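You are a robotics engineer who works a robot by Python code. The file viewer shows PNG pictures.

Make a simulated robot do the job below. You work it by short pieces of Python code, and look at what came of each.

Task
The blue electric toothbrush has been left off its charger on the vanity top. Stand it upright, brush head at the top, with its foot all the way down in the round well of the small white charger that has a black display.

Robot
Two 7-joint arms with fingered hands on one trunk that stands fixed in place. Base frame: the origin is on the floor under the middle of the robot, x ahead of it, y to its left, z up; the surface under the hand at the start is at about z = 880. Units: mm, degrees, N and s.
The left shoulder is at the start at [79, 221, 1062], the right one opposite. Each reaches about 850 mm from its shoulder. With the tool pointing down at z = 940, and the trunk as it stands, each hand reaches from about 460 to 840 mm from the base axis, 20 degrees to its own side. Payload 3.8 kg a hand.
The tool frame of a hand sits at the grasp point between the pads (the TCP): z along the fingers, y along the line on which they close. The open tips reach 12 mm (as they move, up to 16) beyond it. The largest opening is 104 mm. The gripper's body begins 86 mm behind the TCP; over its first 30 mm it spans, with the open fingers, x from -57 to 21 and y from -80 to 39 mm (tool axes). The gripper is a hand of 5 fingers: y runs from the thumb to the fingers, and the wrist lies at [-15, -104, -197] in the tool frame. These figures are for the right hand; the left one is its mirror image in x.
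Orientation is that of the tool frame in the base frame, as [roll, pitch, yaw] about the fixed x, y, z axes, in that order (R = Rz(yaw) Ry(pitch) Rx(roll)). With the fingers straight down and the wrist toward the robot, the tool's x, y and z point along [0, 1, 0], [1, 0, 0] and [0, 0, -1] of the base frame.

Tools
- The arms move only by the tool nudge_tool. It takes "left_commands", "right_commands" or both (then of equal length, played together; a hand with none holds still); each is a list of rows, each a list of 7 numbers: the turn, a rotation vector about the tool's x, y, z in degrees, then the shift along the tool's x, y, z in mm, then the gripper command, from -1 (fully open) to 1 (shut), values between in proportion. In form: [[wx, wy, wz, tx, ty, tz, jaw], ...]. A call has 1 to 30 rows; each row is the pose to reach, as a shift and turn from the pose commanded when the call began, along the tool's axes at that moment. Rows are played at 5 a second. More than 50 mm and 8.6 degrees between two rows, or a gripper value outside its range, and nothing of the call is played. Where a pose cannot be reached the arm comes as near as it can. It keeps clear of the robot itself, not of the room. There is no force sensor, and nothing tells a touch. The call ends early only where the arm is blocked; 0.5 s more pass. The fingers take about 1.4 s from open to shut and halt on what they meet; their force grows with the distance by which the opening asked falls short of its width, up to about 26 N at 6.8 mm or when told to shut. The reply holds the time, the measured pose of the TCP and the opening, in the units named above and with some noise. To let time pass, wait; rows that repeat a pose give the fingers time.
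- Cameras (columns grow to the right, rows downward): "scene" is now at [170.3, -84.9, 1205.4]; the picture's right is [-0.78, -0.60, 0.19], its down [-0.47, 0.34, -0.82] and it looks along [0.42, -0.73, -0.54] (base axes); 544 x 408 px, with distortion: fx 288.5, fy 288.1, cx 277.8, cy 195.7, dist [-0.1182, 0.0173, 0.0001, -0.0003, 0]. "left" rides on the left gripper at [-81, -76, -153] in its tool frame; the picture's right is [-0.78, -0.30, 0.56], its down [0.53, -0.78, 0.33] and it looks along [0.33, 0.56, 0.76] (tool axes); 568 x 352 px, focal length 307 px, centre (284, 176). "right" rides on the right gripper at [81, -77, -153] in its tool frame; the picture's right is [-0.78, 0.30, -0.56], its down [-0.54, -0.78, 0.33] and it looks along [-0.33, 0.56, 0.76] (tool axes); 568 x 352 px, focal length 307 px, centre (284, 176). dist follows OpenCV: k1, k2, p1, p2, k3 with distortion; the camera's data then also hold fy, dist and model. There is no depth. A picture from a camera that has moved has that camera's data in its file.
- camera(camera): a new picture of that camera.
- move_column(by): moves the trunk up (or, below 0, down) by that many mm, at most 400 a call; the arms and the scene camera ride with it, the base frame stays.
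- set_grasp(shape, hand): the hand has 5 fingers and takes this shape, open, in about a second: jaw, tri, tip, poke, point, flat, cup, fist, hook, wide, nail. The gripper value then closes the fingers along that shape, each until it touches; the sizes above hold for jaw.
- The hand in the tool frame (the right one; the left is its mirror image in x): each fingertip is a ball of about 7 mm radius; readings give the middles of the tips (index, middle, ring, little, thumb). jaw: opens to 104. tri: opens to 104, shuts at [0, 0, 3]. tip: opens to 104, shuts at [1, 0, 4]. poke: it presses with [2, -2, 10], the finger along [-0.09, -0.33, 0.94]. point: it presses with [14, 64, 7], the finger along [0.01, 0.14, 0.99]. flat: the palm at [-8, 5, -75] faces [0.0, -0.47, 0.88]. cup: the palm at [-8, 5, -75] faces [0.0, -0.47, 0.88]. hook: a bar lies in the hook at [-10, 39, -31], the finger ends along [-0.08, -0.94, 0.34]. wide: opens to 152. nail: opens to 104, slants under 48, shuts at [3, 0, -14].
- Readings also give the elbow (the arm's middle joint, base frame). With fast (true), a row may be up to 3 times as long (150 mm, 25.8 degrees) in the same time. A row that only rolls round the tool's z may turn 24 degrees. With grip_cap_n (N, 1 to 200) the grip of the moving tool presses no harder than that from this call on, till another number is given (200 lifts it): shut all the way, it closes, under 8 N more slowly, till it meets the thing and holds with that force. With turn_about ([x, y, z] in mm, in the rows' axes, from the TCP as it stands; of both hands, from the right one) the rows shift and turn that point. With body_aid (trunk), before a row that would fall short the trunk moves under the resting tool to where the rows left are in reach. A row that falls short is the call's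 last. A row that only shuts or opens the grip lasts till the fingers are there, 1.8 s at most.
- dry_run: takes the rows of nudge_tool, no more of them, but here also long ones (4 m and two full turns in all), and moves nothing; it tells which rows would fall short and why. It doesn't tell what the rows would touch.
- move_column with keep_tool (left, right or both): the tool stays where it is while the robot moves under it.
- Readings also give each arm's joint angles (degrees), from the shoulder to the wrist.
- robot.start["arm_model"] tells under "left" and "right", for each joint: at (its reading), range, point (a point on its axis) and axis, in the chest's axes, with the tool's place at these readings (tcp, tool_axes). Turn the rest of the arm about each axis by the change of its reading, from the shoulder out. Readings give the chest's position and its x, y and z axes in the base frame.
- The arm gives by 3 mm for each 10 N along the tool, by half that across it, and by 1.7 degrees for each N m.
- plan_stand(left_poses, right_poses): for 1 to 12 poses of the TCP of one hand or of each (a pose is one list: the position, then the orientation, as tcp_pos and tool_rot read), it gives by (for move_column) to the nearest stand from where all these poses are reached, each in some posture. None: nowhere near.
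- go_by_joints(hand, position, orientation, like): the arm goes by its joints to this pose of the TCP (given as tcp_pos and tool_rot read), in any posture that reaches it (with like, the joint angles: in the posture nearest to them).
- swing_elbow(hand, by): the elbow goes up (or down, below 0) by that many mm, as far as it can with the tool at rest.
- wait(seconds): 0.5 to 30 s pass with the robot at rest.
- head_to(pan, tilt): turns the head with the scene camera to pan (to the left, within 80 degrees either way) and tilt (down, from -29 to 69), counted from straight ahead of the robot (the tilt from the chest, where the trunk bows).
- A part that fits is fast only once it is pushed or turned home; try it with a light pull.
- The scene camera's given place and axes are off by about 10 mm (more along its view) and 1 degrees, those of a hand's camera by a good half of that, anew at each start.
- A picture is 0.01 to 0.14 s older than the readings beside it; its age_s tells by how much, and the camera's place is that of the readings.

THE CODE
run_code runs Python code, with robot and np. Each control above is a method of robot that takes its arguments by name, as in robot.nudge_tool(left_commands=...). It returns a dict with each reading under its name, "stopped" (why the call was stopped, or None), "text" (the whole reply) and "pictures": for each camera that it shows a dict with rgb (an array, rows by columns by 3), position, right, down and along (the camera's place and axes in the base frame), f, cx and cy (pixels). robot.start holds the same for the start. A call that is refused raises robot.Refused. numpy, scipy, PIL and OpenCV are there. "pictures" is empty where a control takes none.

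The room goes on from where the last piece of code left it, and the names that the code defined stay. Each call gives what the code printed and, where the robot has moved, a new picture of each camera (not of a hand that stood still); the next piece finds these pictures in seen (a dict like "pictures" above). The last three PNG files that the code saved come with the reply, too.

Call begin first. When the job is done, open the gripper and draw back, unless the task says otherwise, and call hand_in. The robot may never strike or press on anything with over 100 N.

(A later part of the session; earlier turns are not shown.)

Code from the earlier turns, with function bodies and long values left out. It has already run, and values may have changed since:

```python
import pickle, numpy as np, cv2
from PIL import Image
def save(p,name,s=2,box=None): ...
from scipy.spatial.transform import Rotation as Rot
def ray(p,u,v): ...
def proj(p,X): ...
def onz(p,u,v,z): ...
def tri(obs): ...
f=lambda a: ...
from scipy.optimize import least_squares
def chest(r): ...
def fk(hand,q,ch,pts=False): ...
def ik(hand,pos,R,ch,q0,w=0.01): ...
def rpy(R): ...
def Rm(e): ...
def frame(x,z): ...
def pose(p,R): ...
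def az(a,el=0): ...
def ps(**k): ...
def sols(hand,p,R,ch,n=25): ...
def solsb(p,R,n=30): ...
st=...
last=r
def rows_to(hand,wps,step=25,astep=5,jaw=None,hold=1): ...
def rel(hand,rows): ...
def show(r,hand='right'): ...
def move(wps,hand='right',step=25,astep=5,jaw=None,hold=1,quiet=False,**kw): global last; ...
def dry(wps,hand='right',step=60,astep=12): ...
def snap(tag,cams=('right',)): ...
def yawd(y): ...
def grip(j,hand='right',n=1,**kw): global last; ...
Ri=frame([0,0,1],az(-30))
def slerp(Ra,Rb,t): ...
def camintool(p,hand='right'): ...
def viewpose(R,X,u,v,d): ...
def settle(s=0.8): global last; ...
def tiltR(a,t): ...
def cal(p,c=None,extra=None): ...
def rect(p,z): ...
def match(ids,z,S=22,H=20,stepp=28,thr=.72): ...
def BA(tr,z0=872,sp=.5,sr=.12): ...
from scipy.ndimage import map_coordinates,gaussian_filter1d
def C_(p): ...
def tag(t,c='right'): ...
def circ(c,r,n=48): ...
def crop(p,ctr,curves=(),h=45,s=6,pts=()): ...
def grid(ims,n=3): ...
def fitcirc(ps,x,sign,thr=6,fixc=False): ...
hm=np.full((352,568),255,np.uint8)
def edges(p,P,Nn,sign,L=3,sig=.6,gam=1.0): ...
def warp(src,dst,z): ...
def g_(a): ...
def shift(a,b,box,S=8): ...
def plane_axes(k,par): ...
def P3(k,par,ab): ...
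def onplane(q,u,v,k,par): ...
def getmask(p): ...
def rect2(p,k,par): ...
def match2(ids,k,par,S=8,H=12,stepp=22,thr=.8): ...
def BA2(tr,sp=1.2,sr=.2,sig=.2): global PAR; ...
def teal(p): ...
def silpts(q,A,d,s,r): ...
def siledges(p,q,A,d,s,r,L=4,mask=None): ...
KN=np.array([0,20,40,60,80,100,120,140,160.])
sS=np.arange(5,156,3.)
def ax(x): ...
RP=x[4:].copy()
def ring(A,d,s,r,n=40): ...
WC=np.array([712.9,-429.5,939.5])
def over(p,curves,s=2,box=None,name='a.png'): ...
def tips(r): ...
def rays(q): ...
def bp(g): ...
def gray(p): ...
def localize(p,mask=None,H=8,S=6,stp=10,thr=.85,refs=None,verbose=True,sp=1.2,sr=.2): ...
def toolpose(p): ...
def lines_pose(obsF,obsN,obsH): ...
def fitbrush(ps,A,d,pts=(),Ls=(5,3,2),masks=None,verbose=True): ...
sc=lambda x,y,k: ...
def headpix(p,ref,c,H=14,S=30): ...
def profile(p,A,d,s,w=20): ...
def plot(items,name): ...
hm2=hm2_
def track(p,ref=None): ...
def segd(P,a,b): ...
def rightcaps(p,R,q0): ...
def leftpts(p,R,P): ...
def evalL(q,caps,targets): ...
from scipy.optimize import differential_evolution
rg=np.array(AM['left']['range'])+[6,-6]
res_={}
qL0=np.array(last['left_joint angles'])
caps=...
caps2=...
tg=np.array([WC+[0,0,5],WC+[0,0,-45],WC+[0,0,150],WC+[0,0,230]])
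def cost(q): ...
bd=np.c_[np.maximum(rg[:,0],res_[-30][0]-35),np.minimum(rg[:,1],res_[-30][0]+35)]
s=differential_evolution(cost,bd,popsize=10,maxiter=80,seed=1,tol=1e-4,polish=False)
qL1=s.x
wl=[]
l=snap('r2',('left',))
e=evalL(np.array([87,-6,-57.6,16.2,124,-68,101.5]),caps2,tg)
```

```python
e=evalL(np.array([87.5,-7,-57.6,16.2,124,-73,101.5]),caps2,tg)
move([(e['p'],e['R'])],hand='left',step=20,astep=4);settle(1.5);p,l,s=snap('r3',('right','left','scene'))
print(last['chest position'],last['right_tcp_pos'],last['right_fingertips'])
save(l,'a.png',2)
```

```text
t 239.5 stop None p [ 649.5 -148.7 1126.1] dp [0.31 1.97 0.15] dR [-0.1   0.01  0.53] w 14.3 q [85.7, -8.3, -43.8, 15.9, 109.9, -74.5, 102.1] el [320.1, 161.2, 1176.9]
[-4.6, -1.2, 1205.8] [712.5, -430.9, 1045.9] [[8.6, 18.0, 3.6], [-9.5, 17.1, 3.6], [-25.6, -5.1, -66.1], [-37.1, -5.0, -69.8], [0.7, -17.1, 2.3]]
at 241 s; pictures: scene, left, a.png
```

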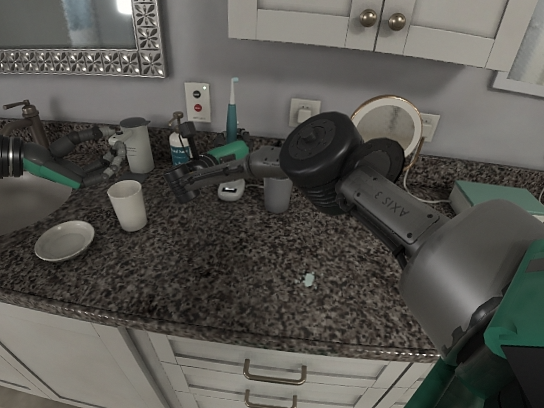

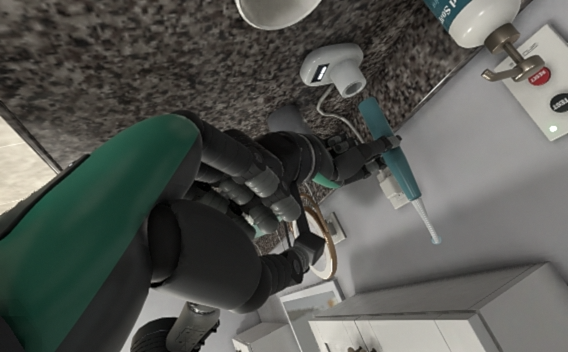

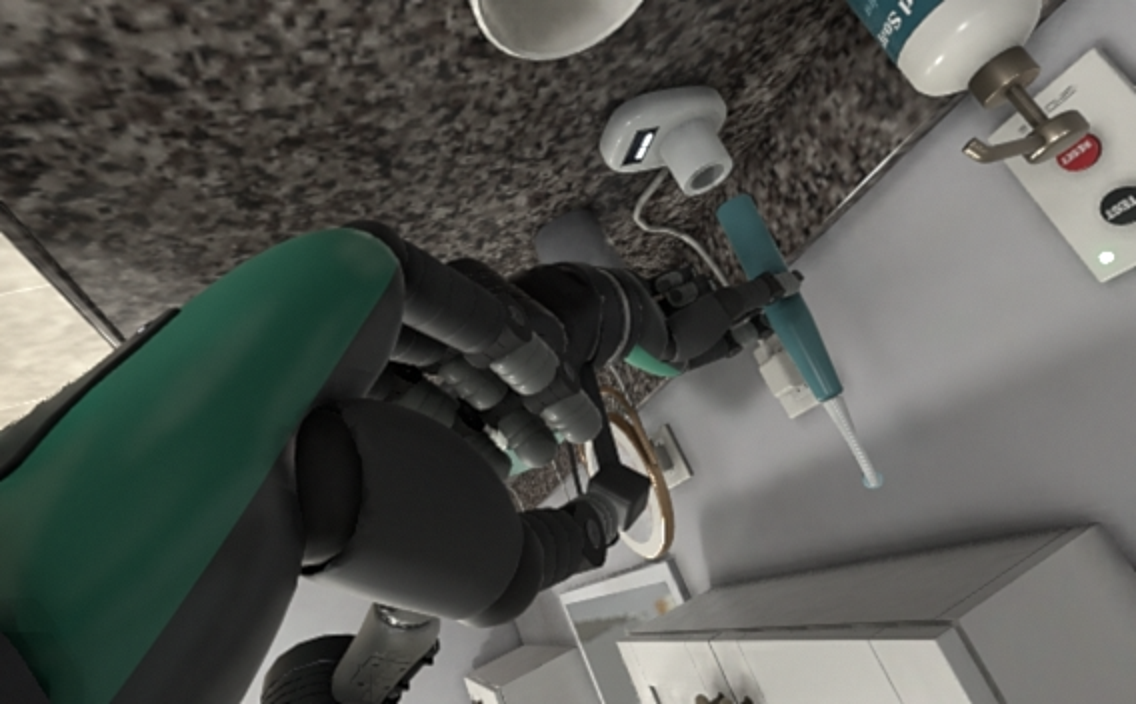

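```python
lmask=hm[:,::-1].copy()
p['mask']=hm2;l['mask']=lmask
localize(p,stp=6,H=7);localize(l,stp=8,H=7,S=6,thr=.75,sp=3,sr=.5);localize(s,H=7,S=4,thr=.8)
Nn,e=tri([(C_(p),160,157),(C_(l),831/2,396/2),(C_(s),232,104)]);print(Nn,e)
Hh,e=tri([(C_(p),33,73),(C_(l),873/2,487/2),(C_(s),232.5,79)]);print(Hh,e)
d=(Hh-Nn)/np.linalg.norm(Hh-Nn);A=Nn-153*d;print(A,d*100)
def view3(ps,A,d,name='a.png',well=True):
    ims=[]
    for q_,cs_,h,sc_ in ps:
        cv=[*silpts(C_(q_),A,d,sS,np.interp(sS,KN,RP))[0],np.vstack([ring(A,d,-2,13.4,24),A+np.outer(np.arange(155,216,4),d)])]
        if well: cv+=[circ(WC,13.7,30),circ(WC+[0,0,.4],20.7,30)]
        ims.append(crop(q_,cs_,cv,h=h,s=sc_))
    Image.fromarray(grid(ims,3)).save(name)
view3([(l,WC+[0,0,25],35,8),(l,A+150*d,56,5),(s,A+150*d,35,8),(p,WC+[0,0,10],35,8),(p,A+120*d,70,4),(p,A+185*d,70,4)],A,d)
```

```text
r3 right n 382 med 0.173 ex [ 2.01 -0.54 -0.2   0.03 -0.24  0.16]
r3 left n 484 med 0.081 ex [-2.92 -2.85 -2.14 -0.03 -0.07 -0.22]
r3 scene n 287 med 0.029 ex [ 0.08 -0.1   0.17 -0.02  0.02 -0.02]
[ 709.31 -430.36 1123.24] [1.3, 0.8, 1.1]
[ 703.49 -427.95 1184.21] [2.3, 2.0, 2.3]
[ 723.84 -436.37  971.05] [-9.5   3.93 99.47]
at 241 s; pictures: a.png
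```

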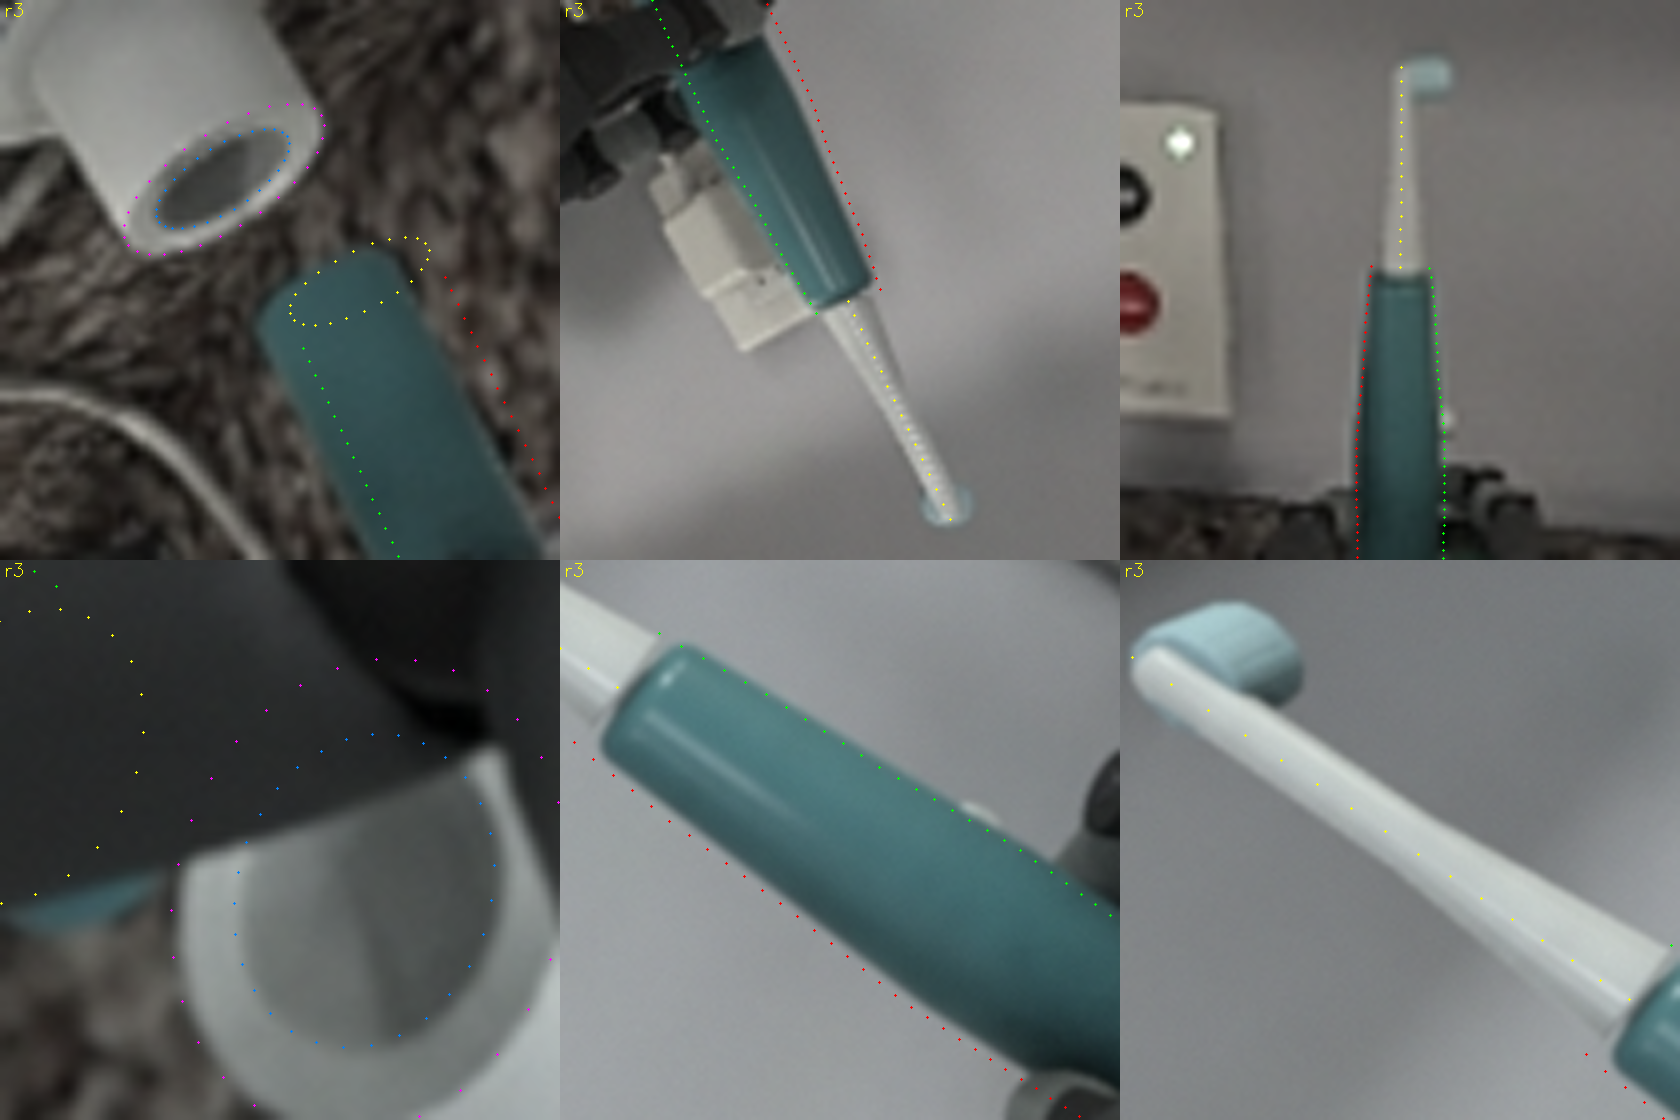

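```python
def anchor(p,wgt=1.0,verbose=True):
    X,U=p['XU'];k=np.random.default_rng(0).permutation(len(X))[:150];X,U=X[k],U[k]
    for L in(3,2):
        e,n,w=edges(p,circ(WC,13.66),circ(WC,14.66),1,L=L);e2,n2,w2=edges(p,circ(WC+[0,0,.5],20.8),circ(WC+[0,0,.5],21.8),-1,L=L)
        T=teal(p);ok=(w>6)&(map_coordinates(T,(e-2*n)[:,::-1].T,order=1)<10)&(map_coordinates(T,(e+2*n)[:,::-1].T,order=1)<10)
        ok2=(w2>15)&(map_coordinates(T,(e2+2*n2)[:,::-1].T,order=1)<10)
        m=getmask(p);ok&=map_coordinates(m,e[:,::-1].T,order=0)>0;ok2&=map_coordinates(m,e2[:,::-1].T,order=0)>0
        def res(x):
            q=cal(p,extra=x[:6])
            return np.r_[((proj(q,X)-U)/.3).ravel(),((proj(q,circ(WC,13.66+x[6]))-e)*n).sum(1)[ok]/.12*wgt,((proj(q,circ(WC+[0,0,.5],20.8+x[7]))-e2)*n2).sum(1)[ok2]/.25*wgt,x[:6]/([1,1,1,.15,.15,.15] if p['cam']=='right' else [3,3,3,.5,.5,.5]),x[6:]/.1]
        s=least_squares(res,np.r_[p['ex'],0,0],loss='cauchy',f_scale=2);p['ex']=s.x[:6]
    if verbose: print(' anchor',p['cam'],ok.sum(),ok2.sum(),s.x)
def midline(p,A,d,ss,r,mode,L=3):
    q=C_(p);(a,b),c=silpts(q,A,d,ss,r);rgb=p['rgb'].astype(float);cc=proj(q,c)
    g={'dark':-rgb.mean(2),'white':rgb.mean(2),'teal':(rgb[...,1]+rgb[...,2])/2-.8*rgb[...,0]}[mode]
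    t=proj(q,c+d)-cc;t/=np.linalg.norm(t,axis=1,keepdims=True);n0=np.c_[t[:,1],-t[:,0]];x=np.arange(-L-1,L+1.01,.05);E=[];OK=[]
    for P in(a,b):
        u=proj(q,P);n=n0*np.sign(((u-cc)*n0).sum(1))[:,None]
        pr=np.mean([map_coordinates(g,[u[:,1,None]+k*t[:,1,None]+n[:,1,None]*x,u[:,0,None]+k*t[:,0,None]+n[:,0,None]*x],order=3,mode='nearest') for k in(-1,-.5,0,.5,1)],0)
        dd=-gaussian_filter1d(pr,10,order=1,axis=1)*20;k=dd.argmax(1);E.append(u+n*x[k,None]);OK.append((k>15)&(k<len(x)-16)&(dd.max(1)>4))
    return E,n0,OK[0]&OK[1]
RN=lambda s:np.interp(s,[0,85,100,120,140,152,153,156,180,205],[13.6,13.6,13.1,11.7,10.2,9.2,7,6.9,3.8,3.0])
def fitaxis(segs,A,d,pts=(),Ls=(5,3,2),verbose=True):
    for L in Ls:
        e1=np.cross(d,[.8,.5,.3]);e1/=np.linalg.norm(e1);e2=np.cross(d,e1)
        def ax(x):
            dd=d+(x[2]*e1+x[3]*e2)/100;return A+x[0]*e1+x[1]*e2+x[4]*d,dd/np.linalg.norm(dd)
        D=[(C_(p),ss,w,*midline(p,A,d,ss,RN(ss),m,L)) for p,ss,m,w in segs]
        def parts(y):
            A_,d_=ax(y);o=[]
            for q,ss,w,E,n0,ok in D:
                (a,b),c=silpts(q,A_,d_,ss,RN(ss));o.append((((proj(q,a)+proj(q,b)-E[0]-E[1])/2)*n0).sum(1)[ok])
            return o
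        def res(y):
            A_,d_=ax(y)
            return np.concatenate([o*dd[2] for o,dd in zip(parts(y),D)]+[.3*(proj(C_(p),A_+s_*d_)[0]-[u,v]) for p,s_,u,v in pts]+[y*.01])
        s=least_squares(res,np.zeros(5),loss='cauchy',f_scale=.3);pp=parts(s.x);A,d=ax(s.x)
    if verbose:
        for o,sg in zip(pp,segs): print('  ',sg[0]['cam'],sg[2],len(o),'mean %.2f sd %.2f'%(o.mean(),o.std()) if len(o) else '')
    return A,d
def segs3(p,l,s=None,lo=3):
    o=[(l,np.arange(lo,52,2.),'teal',1),(l,np.arange(92,148,2.),'dark',1),(l,np.arange(165,198,2.),'white',.5),(p,np.r_[np.arange(112,148,1.5)],'dark',1),(p,np.arange(160,198,2.),'white',.5)]
    if s is not None: o+=[(s,np.arange(112,148,2.),'dark',1),(s,np.arange(160,200,2.),'white',1)]
    return o
anchor(p);anchor(l)
Ff=onplane_=None
A=np.array([716.,-432,970]);d=Nn-A;d/=np.linalg.norm(d);A=Nn-153*d
A,d=fitaxis(segs3(p,l,s),A,d,[(l,153,831/2,396/2),(s,153,232,104)]);print(A,d*100,'foot - well',A-2*d-WC)
view3([(l,WC+[0,0,25],35,8),(l,A+150*d,56,5),(s,A+150*d,35,8),(p,WC+[0,0,10],35,8),(p,A+120*d,70,4),(p,A+185*d,70,4)],A,d)
```

```text
anchor right 23 11 [ 0.32 -0.75  0.5  -0.05  0.02  0.07  0.24 -0.19]
 anchor left 48 32 [-3.04 -2.85 -2.31 -0.04 -0.04 -0.23  0.01 -0.08]
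   left teal 25 mean 0.03 sd 0.12
   left dark 22 mean -0.13 sd 0.27
   left white 17 mean 1.06 sd 0.10
   right dark 24 mean 0.01 sd 0.03
   right white 17 mean 0.03 sd 0.05
   scene dark 18 mean -0.06 sd 0.09
   scene white 20 mean -0.01 sd 0.10
[ 718.03 -429.79  971.11] [-6.18 -0.14 99.81] foot - well [ 5.25 -0.28 29.61]
at 241 s; pictures: a.png
```

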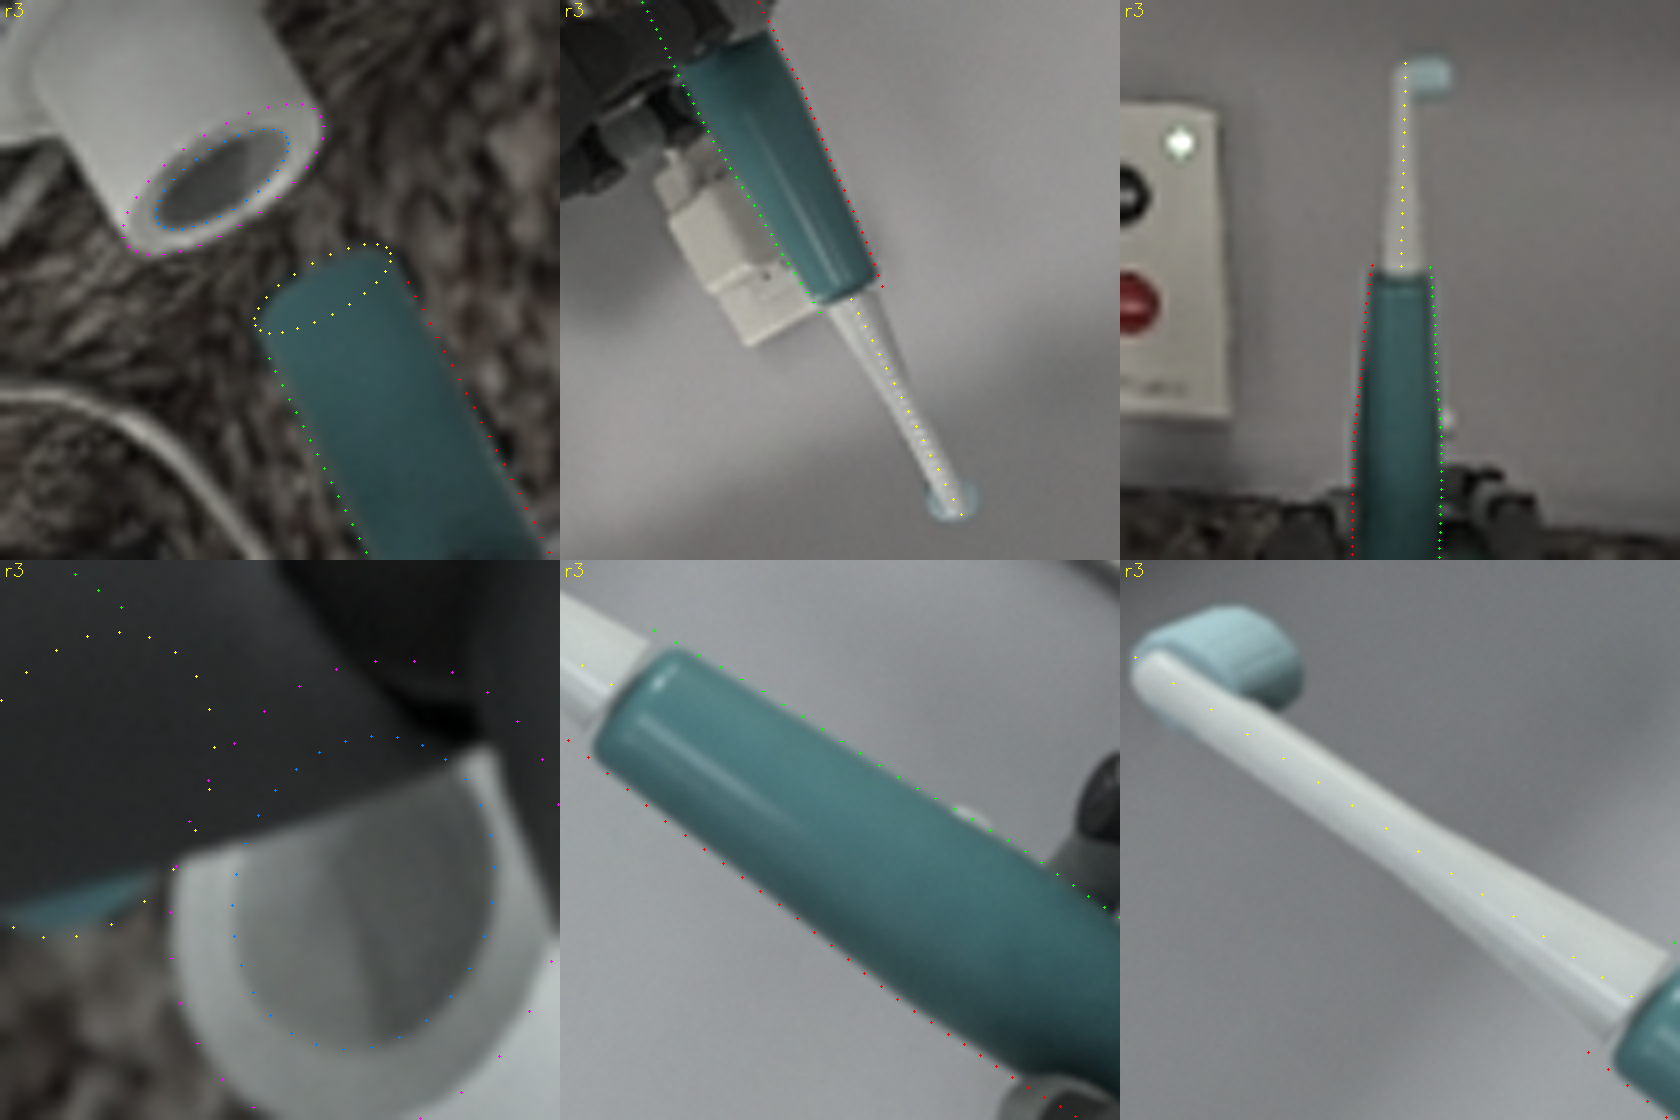

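```python
def segs3(p,l,s=None,lo=3):
    o=[(l,np.arange(lo,52,2.),'teal',1),(l,np.arange(96,148,2.),'dark',.7),(p,np.r_[np.arange(112,148,1.5)],'dark',1),(p,np.arange(160,198,2.),'white',.7)]
    if s is not None: o+=[(s,np.arange(112,148,2.),'dark',1),(s,np.arange(160,200,2.),'white',1)]
    return o
tp,R=toolpose(p);IH=[R.T@(A-tp),R.T@d];print('in hand',IH)
MS=[]
def measure(tg,wait=1.0,draw=True):
    global A,d,IH
    if wait: settle(wait)
    p,l,s=snap(tg,('right','left','scene'));p['mask']=hm2;l['mask']=lmask
    print(last['t'],last['right_grip_width'],last['right_fingertips'][:2],last['right_fingertips'][4],'tcp',last['right_tcp_pos'],'chest',last['chest position'])
    localize(p,stp=9,H=7,refs=REF2,verbose=False);localize(l,stp=12,H=7,S=6,thr=.75,sp=3,sr=.5,refs=REF2,verbose=False);localize(s,stp=14,H=7,S=4,thr=.8,refs=REF2,verbose=False)
    anchor(p);anchor(l)
    tp,R=toolpose(p);A=tp+R@IH[0];d=R@IH[1];lo=max(3,WC[2]+12-A[2])
    A,d=fitaxis(segs3(p,l,s,lo),A,d,Ls=(4,3,2));IH=[R.T@(A-tp),R.T@d]
    f=A-2*d;print('foot-well',f-WC,'tilt deg',np.degrees(d[:2]),'axis at rim',(A+d*(WC[2]-A[2])/d[2]-WC)[:2],'tool',tp,'in hand',IH[0],IH[1]*100)
    MS.append((p,l,s,A,d))
    if draw: view3([(l,WC+[0,0,15],35,8),(l,A+150*d,56,5),(s,A+150*d,35,8),(p,WC+[0,0,10],35,8),(p,A+120*d,70,4),(p,A+185*d,70,4)],A,d)
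    return p,l,s
REF2=[tag(t) for t in('c0','c1','c2','e2','e3','e4','g3','g4','g5','h3','h4','h5','h2')]
def correct(h,rot=True,off=(0,0),step=6):
    f=A-2*d;w=np.cross(d,[0,0,1]) if rot else np.zeros(3);Q=Rot.from_rotvec(w).as_matrix()
    p0,R0_,_=st['right'];tgt=WC+[off[0],off[1],h]
    return move([(tgt+Q@(p0-f),Q@R0_)],step=step,astep=1.5,hold=2)
correct(12);p,l,s=measure('s1')
```

```text
in hand [array([-73.81,  -2.72,   5.36]), array([ 1.  ,  0.03, -0.06])]
t 242.1 stop None p [ 711.9 -429.3 1028.8] dp [-0.44 -0.19  1.23] dR [ 0.15 -0.04 -0.  ] w 18.9 q [92.2, 23.8, -126.4, 50.1, 24.3, -87.3, -153.7] el [311.5, -316.5, 1173.5]
243.1 18.9 [[8.6, 18.0, 3.6], [-9.5, 17.1, 3.6]] [0.7, -17.1, 2.3] tcp [712.0, -429.4, 1029.0] chest [-4.7, -1.1, 1206.3]
 anchor right 13 7 [-0.35  1.19  0.03 -0.08  0.07  0.    0.04 -0.07]
 anchor left 39 24 [-3.   -2.68 -2.18 -0.01 -0.06 -0.21 -0.05 -0.06]
   left teal 23 mean 0.01 sd 0.27
   left dark 17 mean 0.39 sd 0.71
   right dark 23 mean -0.01 sd 0.03
   right white 14 mean 0.02 sd 0.06
   scene dark 18 mean 0.02 sd 0.04
   scene white 20 mean 0.01 sd 0.15
foot-well [-0.22 -0.53 20.  ] tilt deg [-0.13  0.7 ] axis at rim [-0.17 -0.78] tool [ 711.39 -428.85 1028.34] in hand [-66.63  -1.65   5.27] [99.79  2.06 -6.16]
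at 243 s; pictures: scene, right, a.png
```

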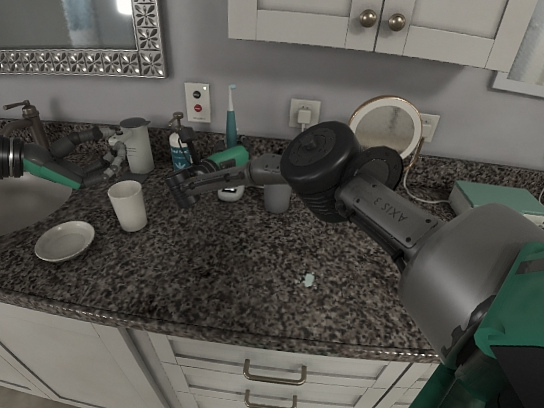

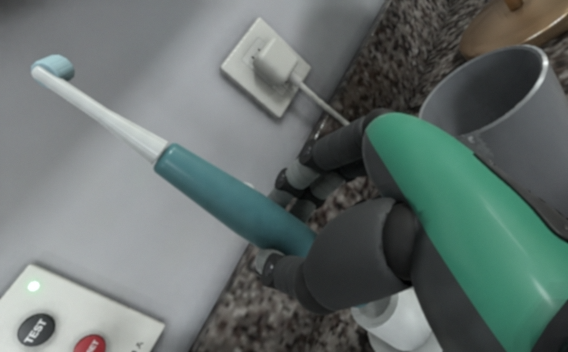

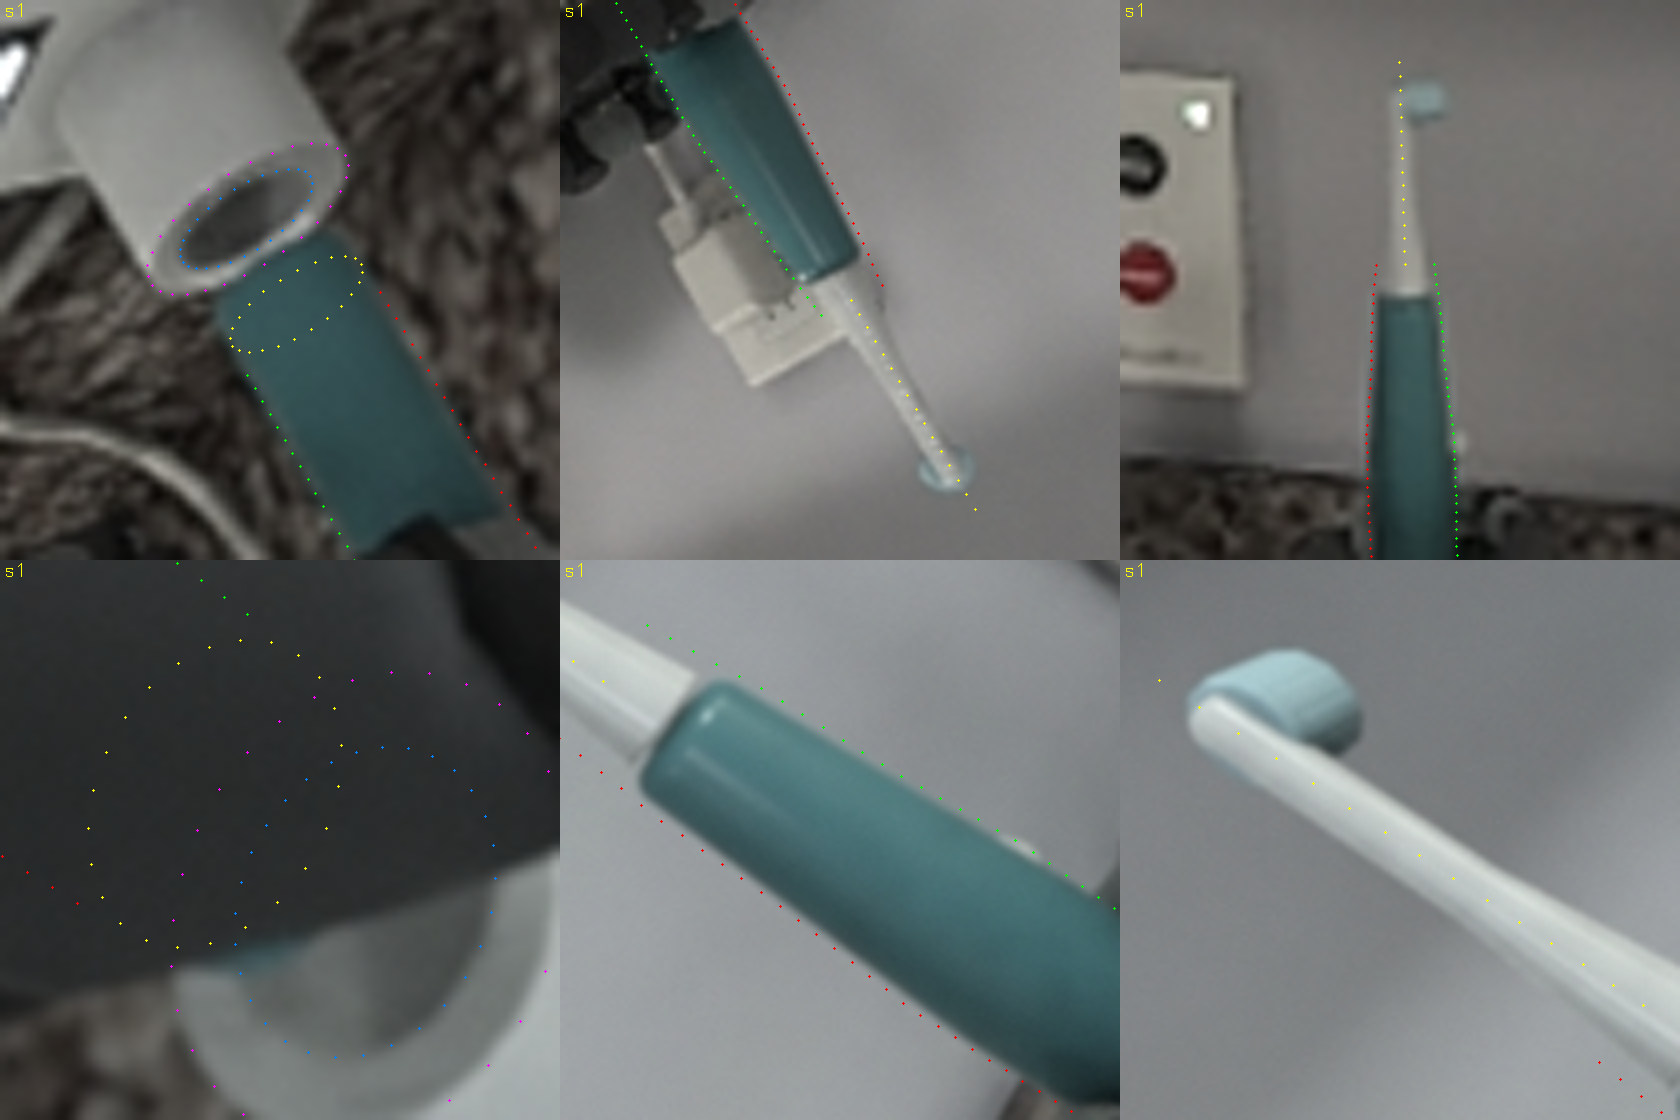

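```python
def shoulder(p,A,d):
    ss=np.arange(135,170,.1);u=proj(C_(p),A+np.outer(ss,d));g=map_coordinates(p['rgb'][...,0].astype(float),u[:,::-1].T,order=3)
    return ss[gaussian_filter1d(g,4,order=1).argmax()]
pr3=tag('r3');A3=np.array([718.03,-429.79,971.11]);d3=np.array([-.0618,-.0014,.9981])
SH=shoulder(pr3,A3,d3);print('shoulder in r3',SH,[shoulder(tag('r3',c),A3,d3) for c in('left','scene')])
def segs3(p,l,s=None,lo=3):
    o=[(l,np.arange(lo,50,2.),'teal',1),(l,np.arange(100,146,2.),'teal',.7),(p,np.r_[np.arange(112,146,1.5)],'dark',1),(p,np.arange(160,198,2.),'white',.7)]
    if s is not None: o+=[(s,np.arange(112,146,2.),'dark',1),(s,np.arange(160,200,2.),'white',1)]
    return [x for x in o if len(x[1])>1]
def refit(p,l,s,A,d,draw=True):
    for L in(4,3,2):
        A=A+d*(shoulder(p,A,d)-SH);lo=max(4,WC[2]+14-A[2]);u=proj(C_(p),A+150*d)[0]
        A,d=fitaxis(segs3(p,l,s,lo),A,d,[(p,150,*u)],Ls=(L,),verbose=L==2)
    tp,R=toolpose(p);ih=[R.T@(A-tp),R.T@d];f=A-2*d
    print('foot-well',f-WC,'tilt deg',np.degrees(d[:2]),'tool',tp,'in hand',ih[0],ih[1]*100)
    if draw: view3([(l,WC+[0,0,15],35,8),(l,A+150*d,56,5),(s,A+150*d,35,8),(p,WC+[0,0,10],35,8),(p,A+120*d,70,4),(p,A+185*d,70,4)],A,d)
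    return A,d,ih
def measure(tg,wait=1.0,draw=True):
    global A,d,IH
    if wait: settle(wait)
    p,l,s=snap(tg,('right','left','scene'));p['mask']=hm2;l['mask']=lmask
    print(last['t'],last['right_grip_width'],last['right_fingertips'][:2],last['right_fingertips'][4],'tcp',last['right_tcp_pos'],'cmd',st['right'][0],'chest',last['chest position'])
    localize(p,stp=9,H=7,refs=REF2,verbose=False);localize(l,stp=12,H=7,S=6,thr=.75,sp=3,sr=.5,refs=REF2,verbose=False);localize(s,stp=14,H=7,S=4,thr=.8,refs=REF2,verbose=False)
    anchor(p);anchor(l)
    tp,R=toolpose(p);A,d,IH=refit(p,l,s,tp+R@IH[0],R@IH[1],draw);MS.append((p,l,s,A,d))
    return p,l,s
refit(pr3,tag('r3','left'),tag('r3','scene'),A3,d3,False)
A,d,IH=refit(p,l,s,A-7*d,d)
```

```text
shoulder in r3 153.79999999999893 [np.float64(154.1999999999989), np.float64(151.99999999999903)]
   left teal 23 mean -0.01 sd 0.10
   left teal 3 mean 0.67 sd 0.43
   right dark 23 mean -0.00 sd 0.03
   right white 17 mean -0.00 sd 0.05
   scene dark 17 mean -0.02 sd 0.09
   scene white 20 mean 0.02 sd 0.11
foot-well [ 5.21 -0.18 29.62] tilt deg [-3.57 -0.06] tool [ 712.26 -429.53 1044.94] in hand [-73.8   -2.79   5.26] [99.79  3.28 -5.66]
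   left teal 23 mean -0.01 sd 0.21
   left teal 0 
   right dark 23 mean -0.01 sd 0.05
   right white 11 mean 0.01 sd 0.06
   scene dark 17 mean -0.01 sd 0.04
   scene white 20 mean 0.08 sd 0.22
foot-well [-0.17 -0.67 12.5 ] tilt deg [-0.12  0.69] tool [ 711.39 -428.85 1028.34] in hand [-74.11  -1.79   5.78] [99.79  2.07 -6.14]
at 243 s; pictures: a.png
```

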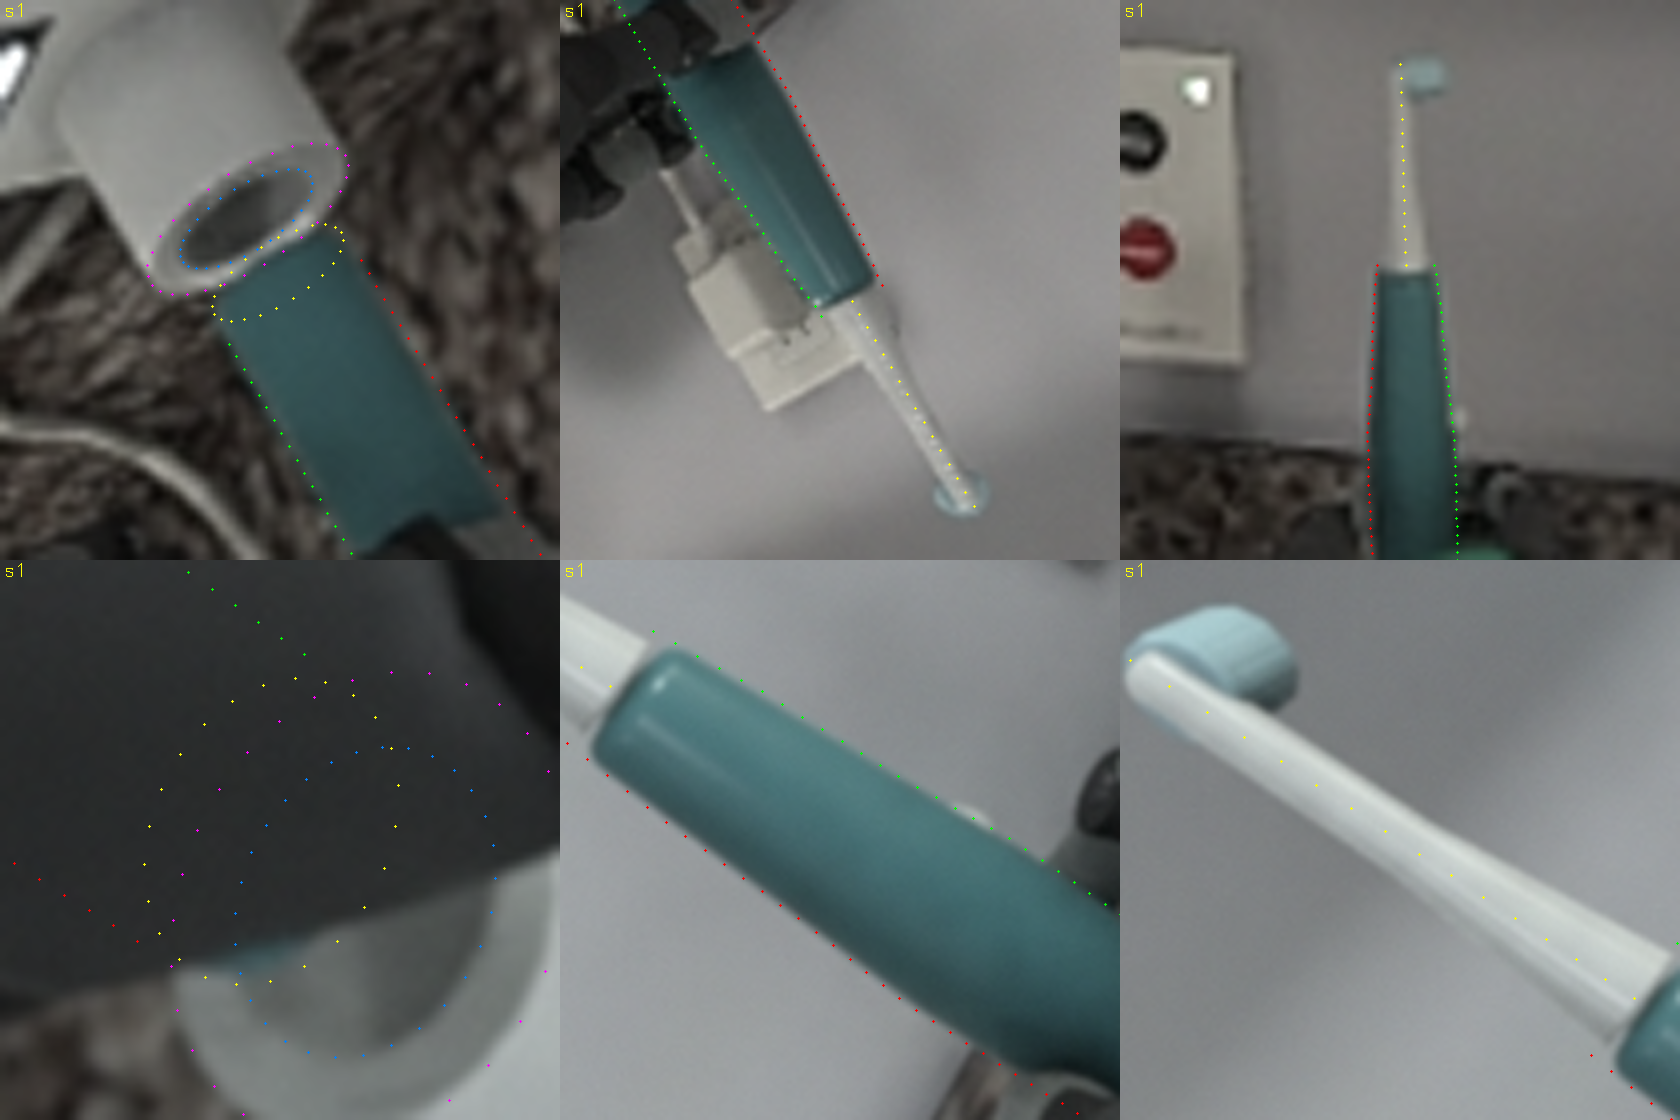

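```python
correct(2.0,step=4);p,l,s=measure('s2')
```

```text
t 244.2 stop None p [ 712.2 -431.7 1018.3] dp [-0.47 -2.35  1.23] dR [ 0.06 -0.02 -0.12] w 18.9 q [90.9, 23.3, -126.0, 48.6, 24.5, -86.4, -153.1] el [310.7, -314.4, 1168.0]
245.2 18.8 [[8.5, 16.9, 4.1], [-9.5, 17.1, 3.6]] [-1.2, -18.2, 2.4] tcp [712.2, -431.7, 1018.5] cmd [ 712.67 -429.35 1017.07] chest [-4.7, -1.1, 1206.3]
 anchor right 0 2 [ 0.3   0.87  0.19  0.06  0.09 -0.02  0.    0.04]
 anchor left 23 19 [-3.01 -2.72 -2.2  -0.02 -0.05 -0.21 -0.16  0.02]
   left teal 20 mean -0.02 sd 0.43
   left teal 0 
   right dark 23 mean -0.01 sd 0.06
   right white 7 mean 0.03 sd 0.07
   scene dark 17 mean -0.02 sd 0.07
   scene white 20 mean 0.03 sd 0.16
foot-well [-1.43 -2.65  1.53] tilt deg [0.7 1.2] tool [ 711.34 -430.14 1017.92] in hand [-74.7    0.1    5.69] [99.81 -0.37 -6.1 ]
at 245 s; pictures: scene, right, a.png
```

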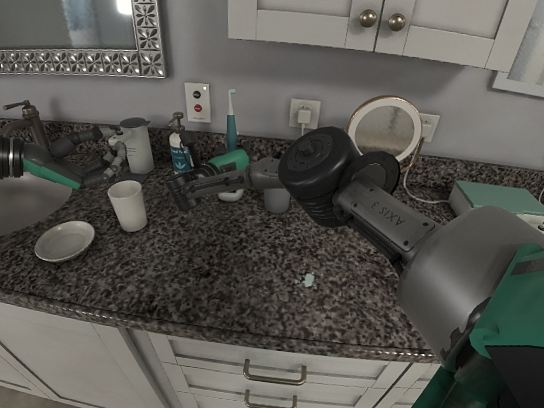

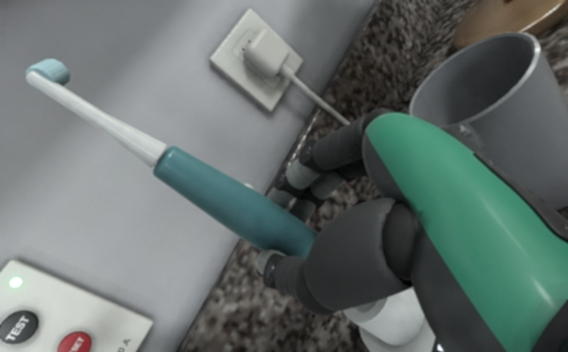

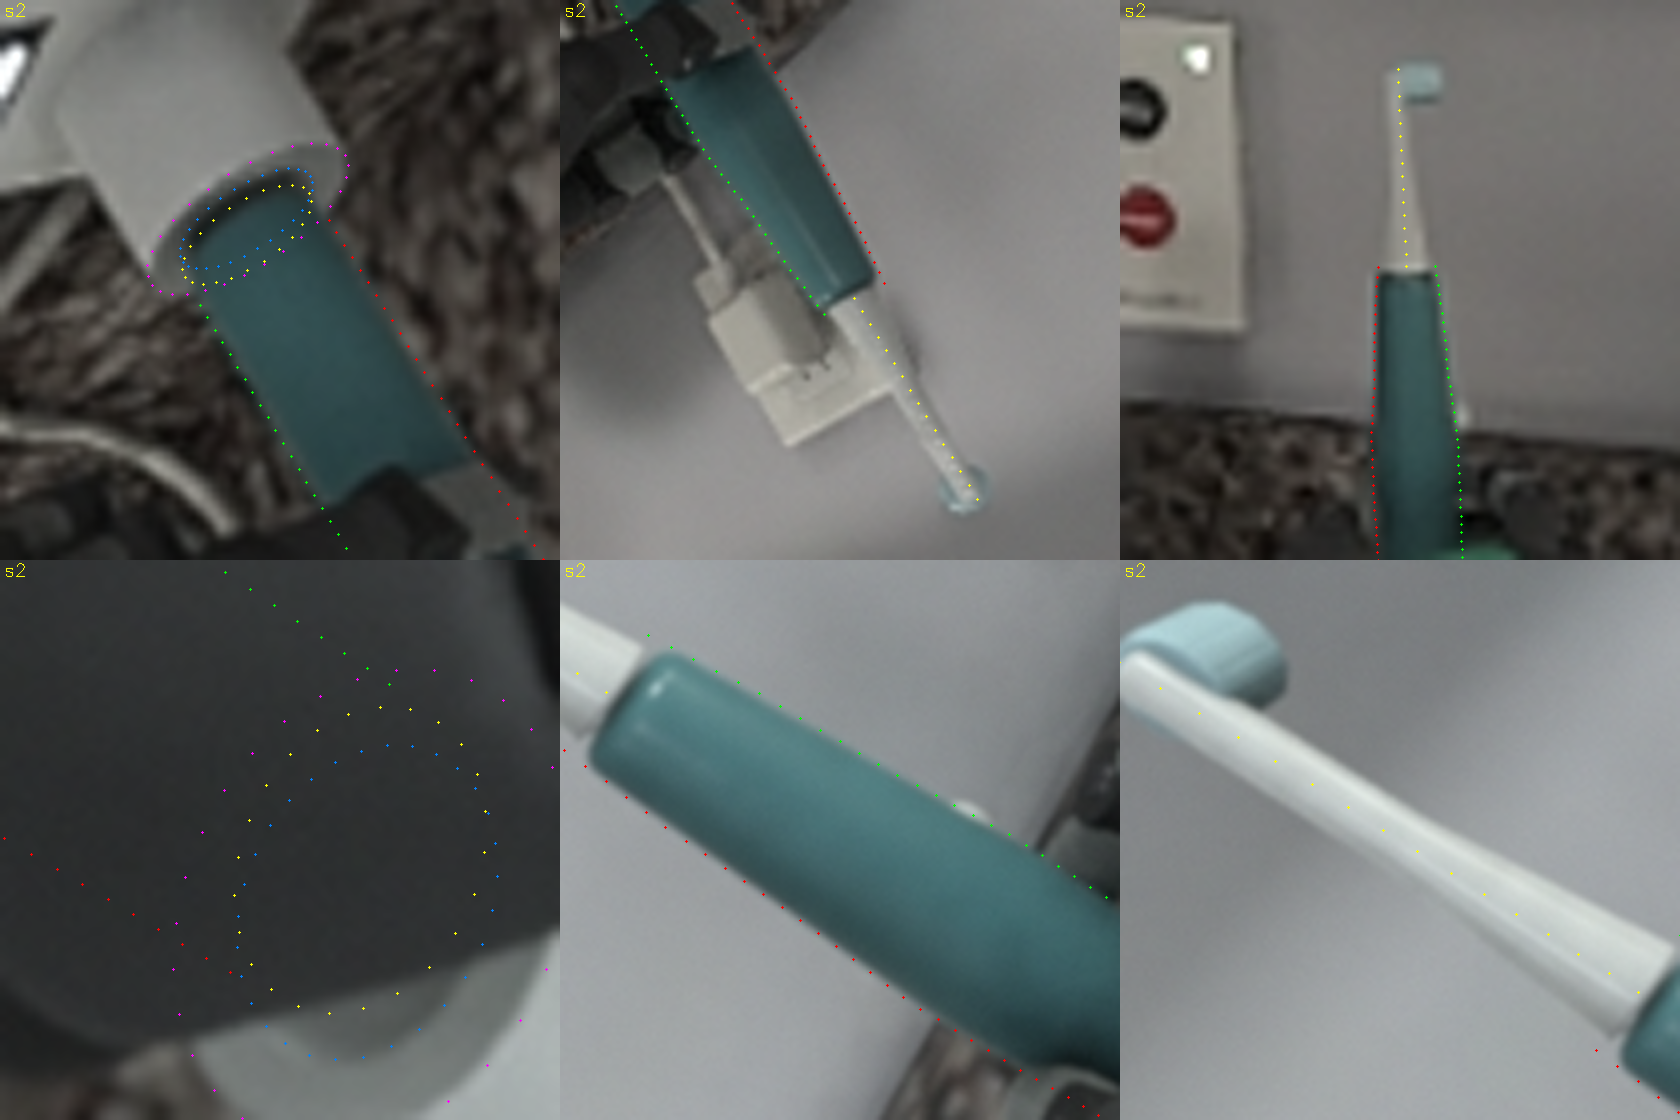

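```python
correct(2.0,rot=False,step=3);p,l,s=measure('s3')
```

```text
t 246.2 stop None p [ 713.8 -427.8 1018.9] dp [-0.31 -1.1   1.36] dR [ 0.11  0.07 -0.02] w 18.9 q [90.7, 22.7, -125.8, 47.7, 24.6, -86.3, -153.5] el [311.8, -309.1, 1166.5]
247.2 18.9 [[8.5, 16.9, 4.1], [-9.5, 17.1, 3.6]] [-1.2, -18.2, 2.4] tcp [713.9, -428.0, 1019.1] cmd [ 714.11 -426.7  1017.54] chest [-4.7, -1.1, 1206.3]
 anchor right 0 1 [ 0.27  0.52  0.64  0.1  -0.02 -0.04  0.    0.04]
 anchor left 12 21 [-3.14 -2.77 -2.28 -0.03 -0.05 -0.2   0.13 -0.  ]
   left teal 20 mean 0.02 sd 0.15
   left teal 0 
   right dark 23 mean -0.01 sd 0.05
   right white 8 mean 0.02 sd 0.08
   scene dark 17 mean 0.00 sd 0.05
   scene white 20 mean 0.04 sd 0.17
foot-well [0.25 1.92 1.86] tilt deg [ 1.13 -0.  ] tool [ 713.51 -427.22 1018.  ] in hand [-74.5   -1.11   4.43] [99.9   1.14 -4.35]
at 247 s; pictures: scene, a.png
```

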